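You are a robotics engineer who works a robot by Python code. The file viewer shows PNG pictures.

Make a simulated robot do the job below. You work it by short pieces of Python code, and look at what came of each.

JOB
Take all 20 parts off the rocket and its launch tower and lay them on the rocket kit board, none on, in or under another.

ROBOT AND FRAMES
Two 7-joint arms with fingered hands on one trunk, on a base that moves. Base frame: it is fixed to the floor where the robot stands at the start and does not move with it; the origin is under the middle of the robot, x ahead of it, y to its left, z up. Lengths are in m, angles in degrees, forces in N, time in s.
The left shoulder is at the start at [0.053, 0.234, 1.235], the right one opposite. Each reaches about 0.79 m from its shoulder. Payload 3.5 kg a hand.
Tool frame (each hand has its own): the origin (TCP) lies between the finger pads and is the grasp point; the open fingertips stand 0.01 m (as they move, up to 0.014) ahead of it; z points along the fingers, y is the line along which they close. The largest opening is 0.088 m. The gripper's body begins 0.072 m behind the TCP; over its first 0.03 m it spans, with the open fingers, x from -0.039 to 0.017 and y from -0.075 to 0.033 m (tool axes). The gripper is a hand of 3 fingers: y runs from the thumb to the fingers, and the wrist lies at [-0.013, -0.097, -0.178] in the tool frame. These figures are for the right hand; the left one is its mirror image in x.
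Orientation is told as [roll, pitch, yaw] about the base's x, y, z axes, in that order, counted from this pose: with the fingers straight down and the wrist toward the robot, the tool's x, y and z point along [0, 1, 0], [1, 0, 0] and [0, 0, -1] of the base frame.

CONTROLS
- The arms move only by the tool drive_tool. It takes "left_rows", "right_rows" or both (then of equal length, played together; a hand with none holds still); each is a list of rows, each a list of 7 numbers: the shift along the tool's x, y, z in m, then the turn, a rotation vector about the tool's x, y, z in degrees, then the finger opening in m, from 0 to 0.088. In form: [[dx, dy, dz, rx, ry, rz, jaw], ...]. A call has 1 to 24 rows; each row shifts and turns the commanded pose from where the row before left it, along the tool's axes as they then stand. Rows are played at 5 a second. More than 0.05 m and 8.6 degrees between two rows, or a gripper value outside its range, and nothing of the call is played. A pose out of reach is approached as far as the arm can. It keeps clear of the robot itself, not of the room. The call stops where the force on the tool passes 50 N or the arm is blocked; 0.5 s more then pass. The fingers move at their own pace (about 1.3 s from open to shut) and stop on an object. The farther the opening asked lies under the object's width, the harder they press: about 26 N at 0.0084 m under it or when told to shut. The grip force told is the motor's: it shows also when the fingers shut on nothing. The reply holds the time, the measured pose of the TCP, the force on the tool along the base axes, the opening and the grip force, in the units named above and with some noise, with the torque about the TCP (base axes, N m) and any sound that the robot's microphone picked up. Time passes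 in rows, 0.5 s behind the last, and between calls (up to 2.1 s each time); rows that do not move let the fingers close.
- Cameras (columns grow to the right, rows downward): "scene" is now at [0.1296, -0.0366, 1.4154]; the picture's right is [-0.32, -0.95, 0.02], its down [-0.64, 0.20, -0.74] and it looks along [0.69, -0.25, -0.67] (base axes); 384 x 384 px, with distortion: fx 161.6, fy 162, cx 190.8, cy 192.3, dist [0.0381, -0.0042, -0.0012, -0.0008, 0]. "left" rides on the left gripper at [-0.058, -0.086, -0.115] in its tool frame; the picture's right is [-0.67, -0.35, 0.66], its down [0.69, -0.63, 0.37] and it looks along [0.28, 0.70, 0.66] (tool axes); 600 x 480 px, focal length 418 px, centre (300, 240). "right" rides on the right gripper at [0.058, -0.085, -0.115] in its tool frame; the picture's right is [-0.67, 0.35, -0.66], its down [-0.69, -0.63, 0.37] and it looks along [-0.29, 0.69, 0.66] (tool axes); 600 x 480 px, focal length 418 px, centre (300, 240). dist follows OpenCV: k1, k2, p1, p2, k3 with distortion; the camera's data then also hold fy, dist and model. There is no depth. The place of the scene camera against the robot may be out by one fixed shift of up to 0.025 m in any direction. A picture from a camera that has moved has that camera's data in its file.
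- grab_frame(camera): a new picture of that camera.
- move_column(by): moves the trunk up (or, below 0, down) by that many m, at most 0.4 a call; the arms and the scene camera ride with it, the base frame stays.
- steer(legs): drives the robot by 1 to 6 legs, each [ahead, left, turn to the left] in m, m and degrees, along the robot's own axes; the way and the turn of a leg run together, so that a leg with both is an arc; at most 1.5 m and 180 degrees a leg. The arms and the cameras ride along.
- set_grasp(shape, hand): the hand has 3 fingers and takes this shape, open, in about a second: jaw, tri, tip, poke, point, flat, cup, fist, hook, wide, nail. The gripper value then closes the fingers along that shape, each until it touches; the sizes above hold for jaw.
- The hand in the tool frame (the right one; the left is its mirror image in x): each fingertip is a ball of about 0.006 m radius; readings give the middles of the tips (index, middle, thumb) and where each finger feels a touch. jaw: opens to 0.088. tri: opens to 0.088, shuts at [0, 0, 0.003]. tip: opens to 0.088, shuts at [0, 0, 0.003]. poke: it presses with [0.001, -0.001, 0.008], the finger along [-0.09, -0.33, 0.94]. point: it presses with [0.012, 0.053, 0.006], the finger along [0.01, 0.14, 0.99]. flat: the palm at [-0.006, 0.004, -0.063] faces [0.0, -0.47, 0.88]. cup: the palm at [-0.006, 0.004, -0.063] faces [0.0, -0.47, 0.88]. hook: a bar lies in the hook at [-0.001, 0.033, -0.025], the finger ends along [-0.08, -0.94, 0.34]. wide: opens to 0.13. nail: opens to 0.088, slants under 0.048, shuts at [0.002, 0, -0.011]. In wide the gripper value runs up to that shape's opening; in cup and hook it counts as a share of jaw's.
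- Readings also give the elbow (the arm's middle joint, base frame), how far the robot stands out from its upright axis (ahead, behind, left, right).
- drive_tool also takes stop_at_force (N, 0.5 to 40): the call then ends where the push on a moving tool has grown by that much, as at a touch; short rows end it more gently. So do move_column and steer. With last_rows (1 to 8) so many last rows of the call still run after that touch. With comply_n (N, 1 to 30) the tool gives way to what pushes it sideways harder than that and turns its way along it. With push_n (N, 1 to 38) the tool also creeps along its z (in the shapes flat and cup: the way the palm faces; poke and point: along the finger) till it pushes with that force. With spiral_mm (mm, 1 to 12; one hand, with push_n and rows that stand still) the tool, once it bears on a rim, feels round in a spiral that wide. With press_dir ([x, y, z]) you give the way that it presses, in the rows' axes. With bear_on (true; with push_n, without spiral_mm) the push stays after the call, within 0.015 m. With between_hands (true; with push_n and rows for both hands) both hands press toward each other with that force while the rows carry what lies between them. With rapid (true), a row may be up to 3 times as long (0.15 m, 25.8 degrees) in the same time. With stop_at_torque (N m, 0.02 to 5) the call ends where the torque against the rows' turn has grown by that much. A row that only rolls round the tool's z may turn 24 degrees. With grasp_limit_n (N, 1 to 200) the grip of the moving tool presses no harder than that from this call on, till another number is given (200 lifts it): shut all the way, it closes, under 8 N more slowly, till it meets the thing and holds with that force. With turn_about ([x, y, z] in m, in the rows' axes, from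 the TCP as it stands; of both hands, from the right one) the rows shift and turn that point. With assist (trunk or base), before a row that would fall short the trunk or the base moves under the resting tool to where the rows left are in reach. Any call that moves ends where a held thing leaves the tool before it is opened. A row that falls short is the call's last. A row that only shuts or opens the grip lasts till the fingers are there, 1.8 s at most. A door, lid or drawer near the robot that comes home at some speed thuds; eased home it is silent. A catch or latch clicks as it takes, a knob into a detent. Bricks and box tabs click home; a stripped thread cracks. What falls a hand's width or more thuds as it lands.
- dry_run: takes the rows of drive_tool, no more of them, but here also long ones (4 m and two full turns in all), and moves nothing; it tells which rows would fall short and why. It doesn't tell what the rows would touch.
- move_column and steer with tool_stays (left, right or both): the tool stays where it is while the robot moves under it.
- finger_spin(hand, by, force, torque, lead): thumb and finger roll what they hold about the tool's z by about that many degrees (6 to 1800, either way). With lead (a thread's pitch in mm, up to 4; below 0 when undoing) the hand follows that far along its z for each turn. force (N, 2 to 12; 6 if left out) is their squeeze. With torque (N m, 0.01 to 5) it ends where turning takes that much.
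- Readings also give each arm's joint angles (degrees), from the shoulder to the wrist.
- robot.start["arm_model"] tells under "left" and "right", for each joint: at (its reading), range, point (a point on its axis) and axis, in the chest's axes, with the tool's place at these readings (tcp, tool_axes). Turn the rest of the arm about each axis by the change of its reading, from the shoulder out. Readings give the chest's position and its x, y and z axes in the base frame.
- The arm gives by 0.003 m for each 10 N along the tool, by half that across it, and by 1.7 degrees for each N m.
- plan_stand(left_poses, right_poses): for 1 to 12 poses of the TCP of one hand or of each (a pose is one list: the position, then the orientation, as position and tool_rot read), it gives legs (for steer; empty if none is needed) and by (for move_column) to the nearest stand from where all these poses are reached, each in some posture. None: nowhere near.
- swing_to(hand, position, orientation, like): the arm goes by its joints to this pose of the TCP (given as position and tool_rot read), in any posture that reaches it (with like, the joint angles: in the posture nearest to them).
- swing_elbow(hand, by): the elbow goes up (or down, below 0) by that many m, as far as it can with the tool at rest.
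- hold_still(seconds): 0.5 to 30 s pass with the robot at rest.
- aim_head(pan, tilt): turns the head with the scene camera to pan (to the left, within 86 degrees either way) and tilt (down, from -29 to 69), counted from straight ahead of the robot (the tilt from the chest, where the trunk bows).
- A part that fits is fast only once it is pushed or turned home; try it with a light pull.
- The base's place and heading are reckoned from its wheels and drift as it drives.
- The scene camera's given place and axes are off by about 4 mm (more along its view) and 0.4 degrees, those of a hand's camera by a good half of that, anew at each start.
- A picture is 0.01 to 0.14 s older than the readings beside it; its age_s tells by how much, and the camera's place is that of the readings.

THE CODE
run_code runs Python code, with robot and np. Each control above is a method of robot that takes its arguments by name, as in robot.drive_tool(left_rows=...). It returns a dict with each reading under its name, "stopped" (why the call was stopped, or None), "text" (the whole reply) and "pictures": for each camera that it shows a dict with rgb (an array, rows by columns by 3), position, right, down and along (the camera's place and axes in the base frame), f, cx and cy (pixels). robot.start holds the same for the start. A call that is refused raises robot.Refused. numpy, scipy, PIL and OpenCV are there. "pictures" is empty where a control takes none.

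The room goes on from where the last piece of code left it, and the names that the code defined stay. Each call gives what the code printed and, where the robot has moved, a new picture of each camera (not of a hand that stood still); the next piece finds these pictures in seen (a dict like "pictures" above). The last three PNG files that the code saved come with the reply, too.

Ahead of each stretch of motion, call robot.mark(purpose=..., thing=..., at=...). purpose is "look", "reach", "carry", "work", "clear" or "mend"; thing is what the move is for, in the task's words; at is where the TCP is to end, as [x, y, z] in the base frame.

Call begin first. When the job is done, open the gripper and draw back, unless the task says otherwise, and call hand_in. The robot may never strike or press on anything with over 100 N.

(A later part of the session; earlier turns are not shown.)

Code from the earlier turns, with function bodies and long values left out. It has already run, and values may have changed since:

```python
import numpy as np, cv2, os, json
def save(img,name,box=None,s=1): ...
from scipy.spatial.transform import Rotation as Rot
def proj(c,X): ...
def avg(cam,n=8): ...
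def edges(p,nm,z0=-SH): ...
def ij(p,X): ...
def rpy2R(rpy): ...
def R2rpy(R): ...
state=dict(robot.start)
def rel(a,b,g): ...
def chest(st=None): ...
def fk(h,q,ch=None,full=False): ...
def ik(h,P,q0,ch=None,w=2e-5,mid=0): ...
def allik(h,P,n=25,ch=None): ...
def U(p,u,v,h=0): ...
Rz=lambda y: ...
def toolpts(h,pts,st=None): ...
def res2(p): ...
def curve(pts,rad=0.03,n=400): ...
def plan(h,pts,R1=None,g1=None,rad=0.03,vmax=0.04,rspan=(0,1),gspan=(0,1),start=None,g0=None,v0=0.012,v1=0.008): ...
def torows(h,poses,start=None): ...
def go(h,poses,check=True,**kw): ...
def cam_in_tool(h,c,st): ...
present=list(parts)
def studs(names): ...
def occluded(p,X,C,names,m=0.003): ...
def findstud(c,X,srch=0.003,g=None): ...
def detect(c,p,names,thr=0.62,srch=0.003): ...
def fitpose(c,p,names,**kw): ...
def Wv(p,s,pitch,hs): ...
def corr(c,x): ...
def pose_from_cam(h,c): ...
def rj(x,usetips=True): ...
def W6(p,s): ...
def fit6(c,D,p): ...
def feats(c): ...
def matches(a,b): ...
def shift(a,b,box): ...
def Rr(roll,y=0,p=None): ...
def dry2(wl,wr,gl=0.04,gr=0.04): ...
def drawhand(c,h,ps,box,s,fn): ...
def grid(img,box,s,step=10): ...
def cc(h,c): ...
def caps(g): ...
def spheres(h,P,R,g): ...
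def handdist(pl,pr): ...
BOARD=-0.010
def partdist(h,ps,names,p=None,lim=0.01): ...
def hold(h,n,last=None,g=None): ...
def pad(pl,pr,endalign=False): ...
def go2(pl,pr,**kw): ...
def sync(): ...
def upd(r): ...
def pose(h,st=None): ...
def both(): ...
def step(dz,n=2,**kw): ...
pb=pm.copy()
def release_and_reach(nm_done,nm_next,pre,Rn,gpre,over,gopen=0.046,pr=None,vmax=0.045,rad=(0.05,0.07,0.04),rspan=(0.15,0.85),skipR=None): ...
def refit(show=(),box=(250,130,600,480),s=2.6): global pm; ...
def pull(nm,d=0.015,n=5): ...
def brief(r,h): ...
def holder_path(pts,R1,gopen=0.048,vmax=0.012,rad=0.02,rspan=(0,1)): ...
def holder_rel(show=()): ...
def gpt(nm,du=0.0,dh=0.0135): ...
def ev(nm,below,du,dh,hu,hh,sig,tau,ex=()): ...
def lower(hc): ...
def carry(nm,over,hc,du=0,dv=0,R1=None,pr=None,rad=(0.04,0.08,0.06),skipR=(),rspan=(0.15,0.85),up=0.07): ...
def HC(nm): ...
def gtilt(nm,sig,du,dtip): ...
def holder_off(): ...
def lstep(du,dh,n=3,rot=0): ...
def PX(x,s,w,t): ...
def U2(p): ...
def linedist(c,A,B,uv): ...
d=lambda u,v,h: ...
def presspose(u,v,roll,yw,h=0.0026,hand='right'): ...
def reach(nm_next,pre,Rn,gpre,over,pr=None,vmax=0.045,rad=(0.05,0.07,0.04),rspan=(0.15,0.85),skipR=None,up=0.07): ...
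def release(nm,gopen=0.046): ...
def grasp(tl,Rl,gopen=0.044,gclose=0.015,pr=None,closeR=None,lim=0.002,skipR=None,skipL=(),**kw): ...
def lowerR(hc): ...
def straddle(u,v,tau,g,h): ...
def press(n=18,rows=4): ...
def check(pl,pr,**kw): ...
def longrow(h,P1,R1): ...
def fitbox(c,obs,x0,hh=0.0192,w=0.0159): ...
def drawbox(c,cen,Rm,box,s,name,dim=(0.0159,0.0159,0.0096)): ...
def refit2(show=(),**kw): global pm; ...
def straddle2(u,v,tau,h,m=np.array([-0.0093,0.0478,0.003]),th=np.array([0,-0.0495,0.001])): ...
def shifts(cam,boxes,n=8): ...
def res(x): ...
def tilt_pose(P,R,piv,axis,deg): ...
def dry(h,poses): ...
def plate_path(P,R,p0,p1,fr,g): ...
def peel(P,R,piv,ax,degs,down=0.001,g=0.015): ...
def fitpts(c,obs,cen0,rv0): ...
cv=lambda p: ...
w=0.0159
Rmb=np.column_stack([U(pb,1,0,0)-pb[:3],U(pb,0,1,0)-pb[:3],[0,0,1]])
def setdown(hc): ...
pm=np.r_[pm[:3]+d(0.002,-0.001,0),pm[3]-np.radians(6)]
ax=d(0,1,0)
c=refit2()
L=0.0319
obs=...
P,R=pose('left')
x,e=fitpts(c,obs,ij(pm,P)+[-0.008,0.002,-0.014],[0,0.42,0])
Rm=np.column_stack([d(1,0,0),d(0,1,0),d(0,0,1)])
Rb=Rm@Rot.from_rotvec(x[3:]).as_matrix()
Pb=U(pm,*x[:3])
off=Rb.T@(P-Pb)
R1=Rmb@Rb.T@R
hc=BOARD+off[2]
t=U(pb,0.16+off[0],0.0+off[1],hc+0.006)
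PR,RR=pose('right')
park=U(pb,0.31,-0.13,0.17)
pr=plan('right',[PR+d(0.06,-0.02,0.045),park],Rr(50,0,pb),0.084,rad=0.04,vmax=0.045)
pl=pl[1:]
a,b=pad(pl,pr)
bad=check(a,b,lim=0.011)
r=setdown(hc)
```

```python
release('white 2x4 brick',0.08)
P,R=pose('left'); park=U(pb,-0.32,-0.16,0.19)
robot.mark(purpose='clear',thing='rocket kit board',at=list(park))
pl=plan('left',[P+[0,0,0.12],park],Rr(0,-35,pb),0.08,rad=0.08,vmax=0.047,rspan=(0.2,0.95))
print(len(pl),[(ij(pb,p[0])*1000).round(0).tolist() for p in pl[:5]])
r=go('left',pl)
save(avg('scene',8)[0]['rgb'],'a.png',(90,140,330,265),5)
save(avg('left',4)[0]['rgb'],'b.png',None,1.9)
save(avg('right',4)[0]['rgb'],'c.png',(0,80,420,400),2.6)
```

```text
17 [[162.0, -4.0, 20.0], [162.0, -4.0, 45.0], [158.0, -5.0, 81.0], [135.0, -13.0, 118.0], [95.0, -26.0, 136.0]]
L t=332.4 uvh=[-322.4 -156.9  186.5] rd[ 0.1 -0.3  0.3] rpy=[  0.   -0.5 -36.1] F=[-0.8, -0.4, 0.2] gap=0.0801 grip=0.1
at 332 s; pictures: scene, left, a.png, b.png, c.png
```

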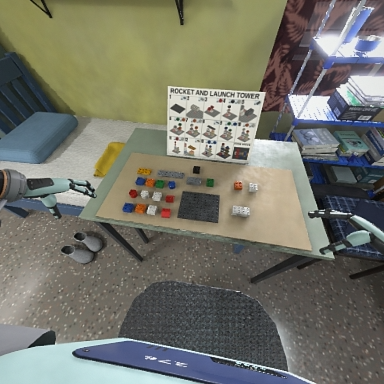

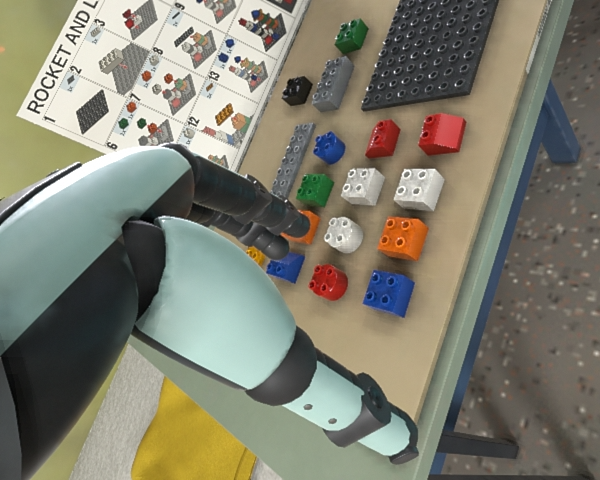

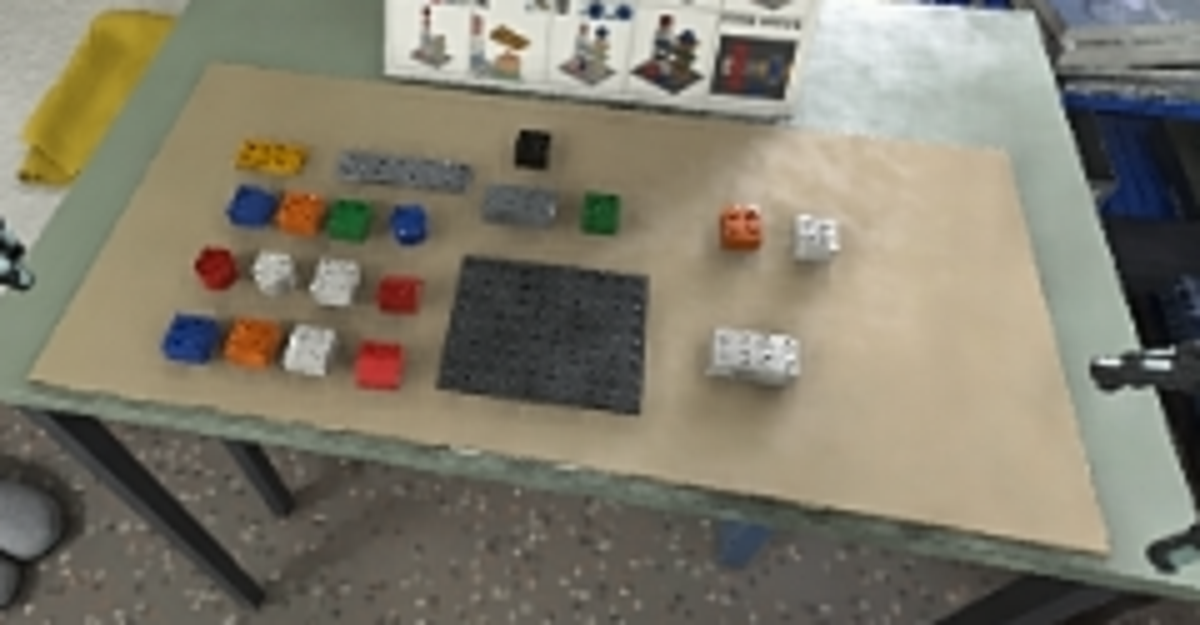

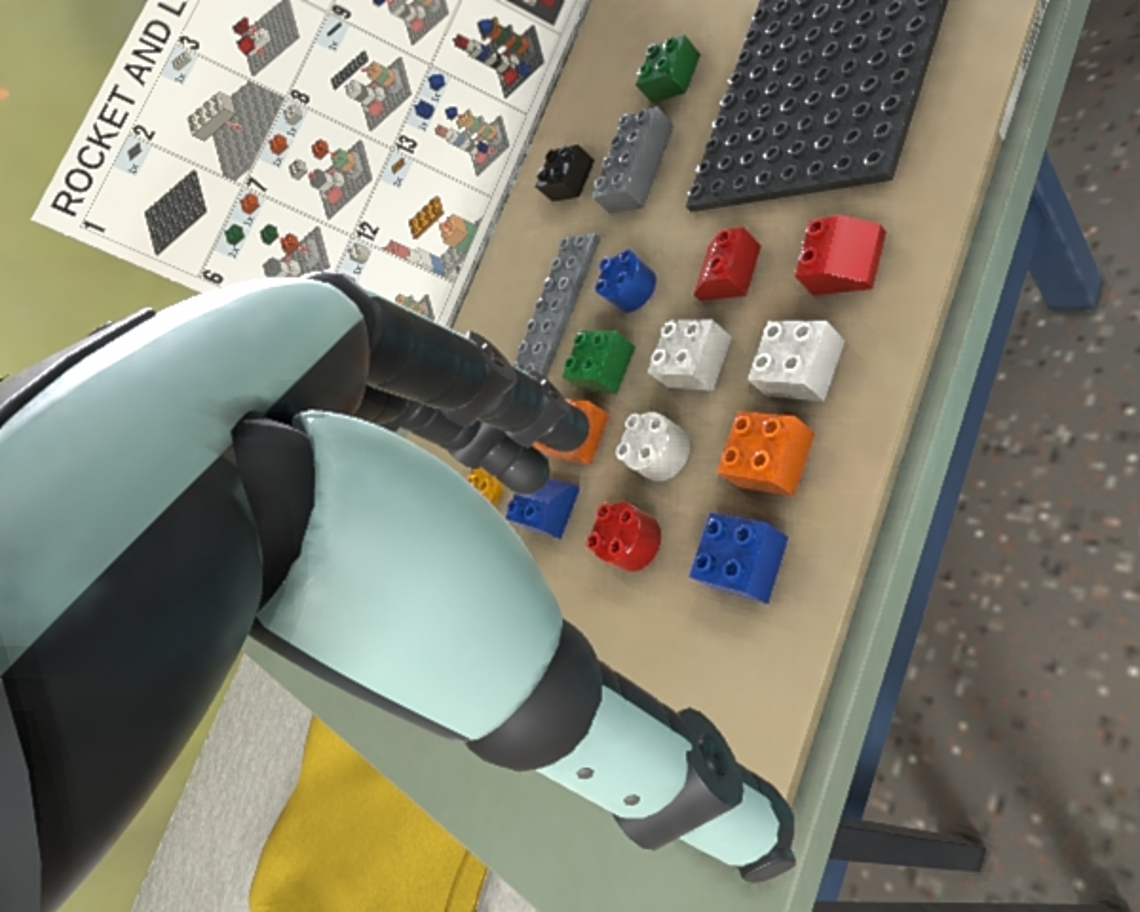

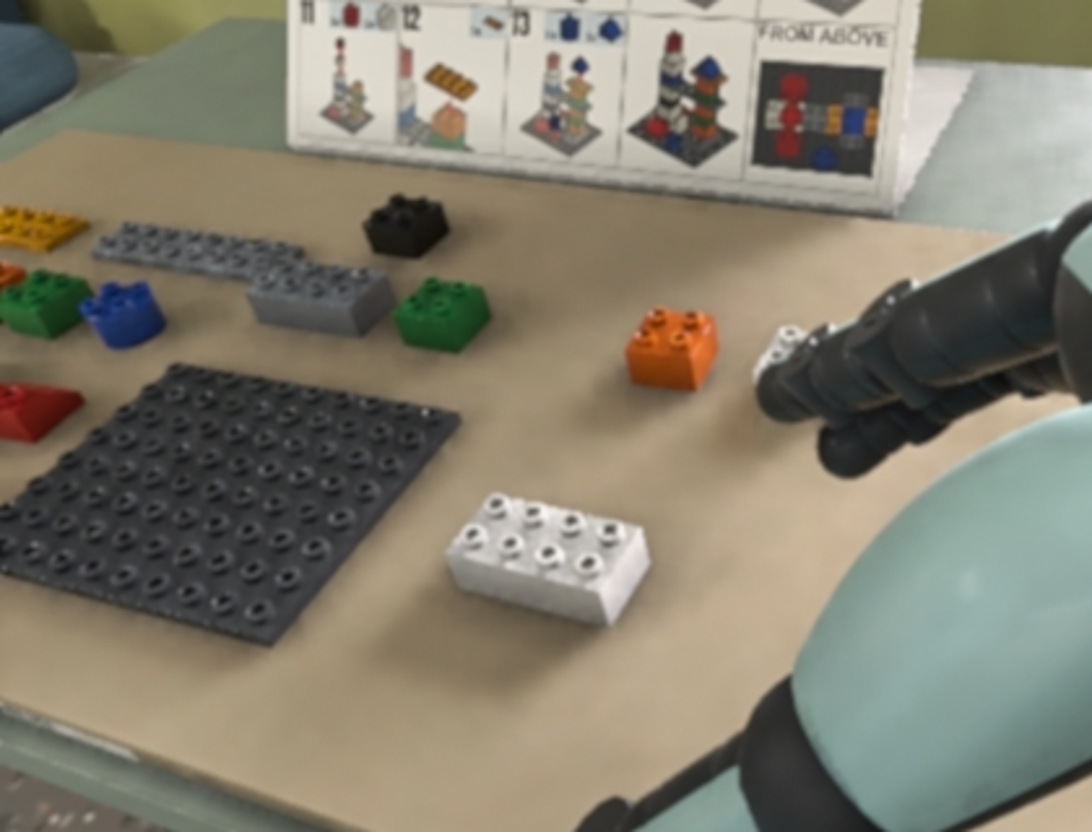

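```python
def topview(c,p,z):
    us=np.arange(-0.46,0.48,0.001); vs=np.arange(0.36,-0.16,-0.001)
    A,B=np.meshgrid(us,vs); e0=U(p,0,0,z); eu=U(p,1,0,z)-e0; ev=U(p,0,1,z)-e0
    X=e0+A[...,None]*eu+B[...,None]*ev; uv=proj(c,X.reshape(-1,3)).reshape(A.shape+(2,)).astype(np.float32)
    im=cv2.remap(c['rgb'],uv[...,0],uv[...,1],cv2.INTER_CUBIC)
    cv2.rectangle(im,(380,296),(540,424),(0,255,255),1); return im
s0=robot.start['pictures']['scene']; s1=avg('scene',6)[0]
save(np.vstack([topview(s0,pb,-0.006),topview(s1,pb,-0.006)]),'a.png')
print(state['left_finger_gap'],state['right_finger_gap'],state['left_force'],state['right_force'])
```

```text
0.0801 0.0836 [-0.8, -0.4, 0.2] [0.1, -0.5, 0.5]
at 332 s; pictures: a.png
```

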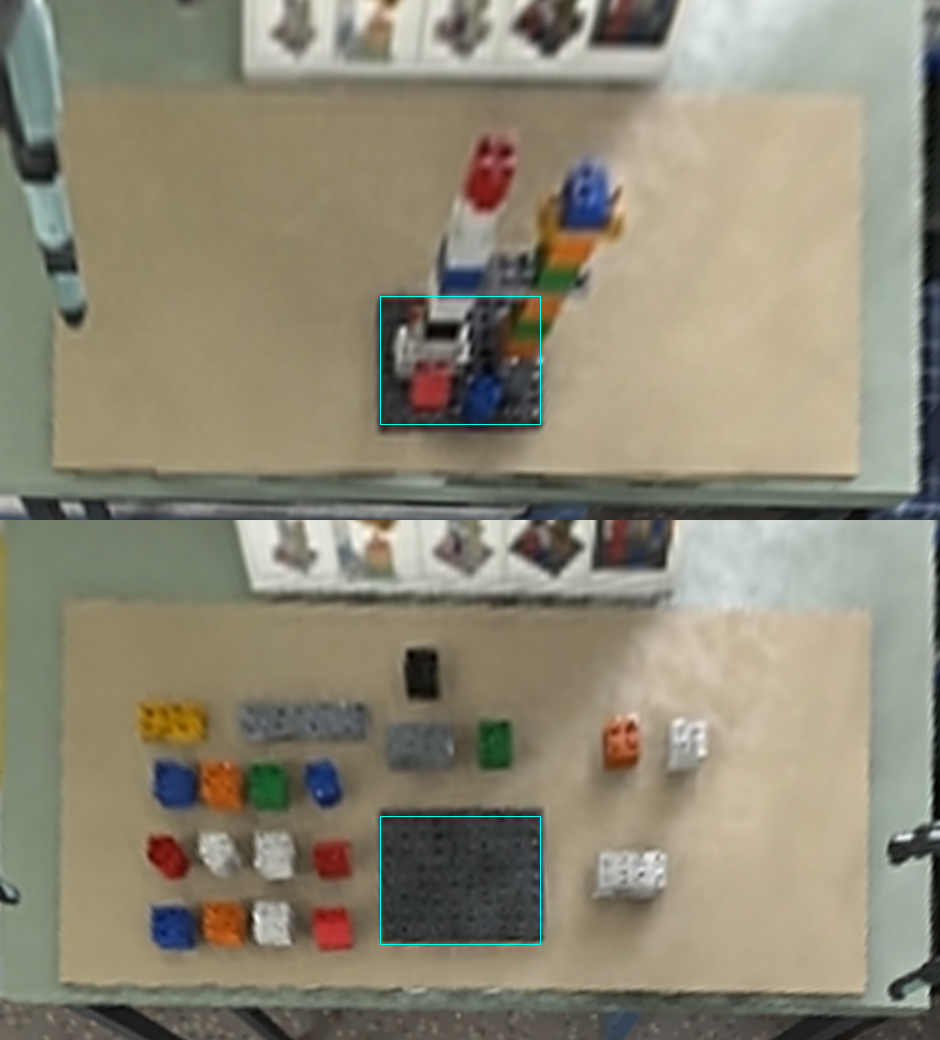

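Request:
hand_in()

```text
Handed in.
```

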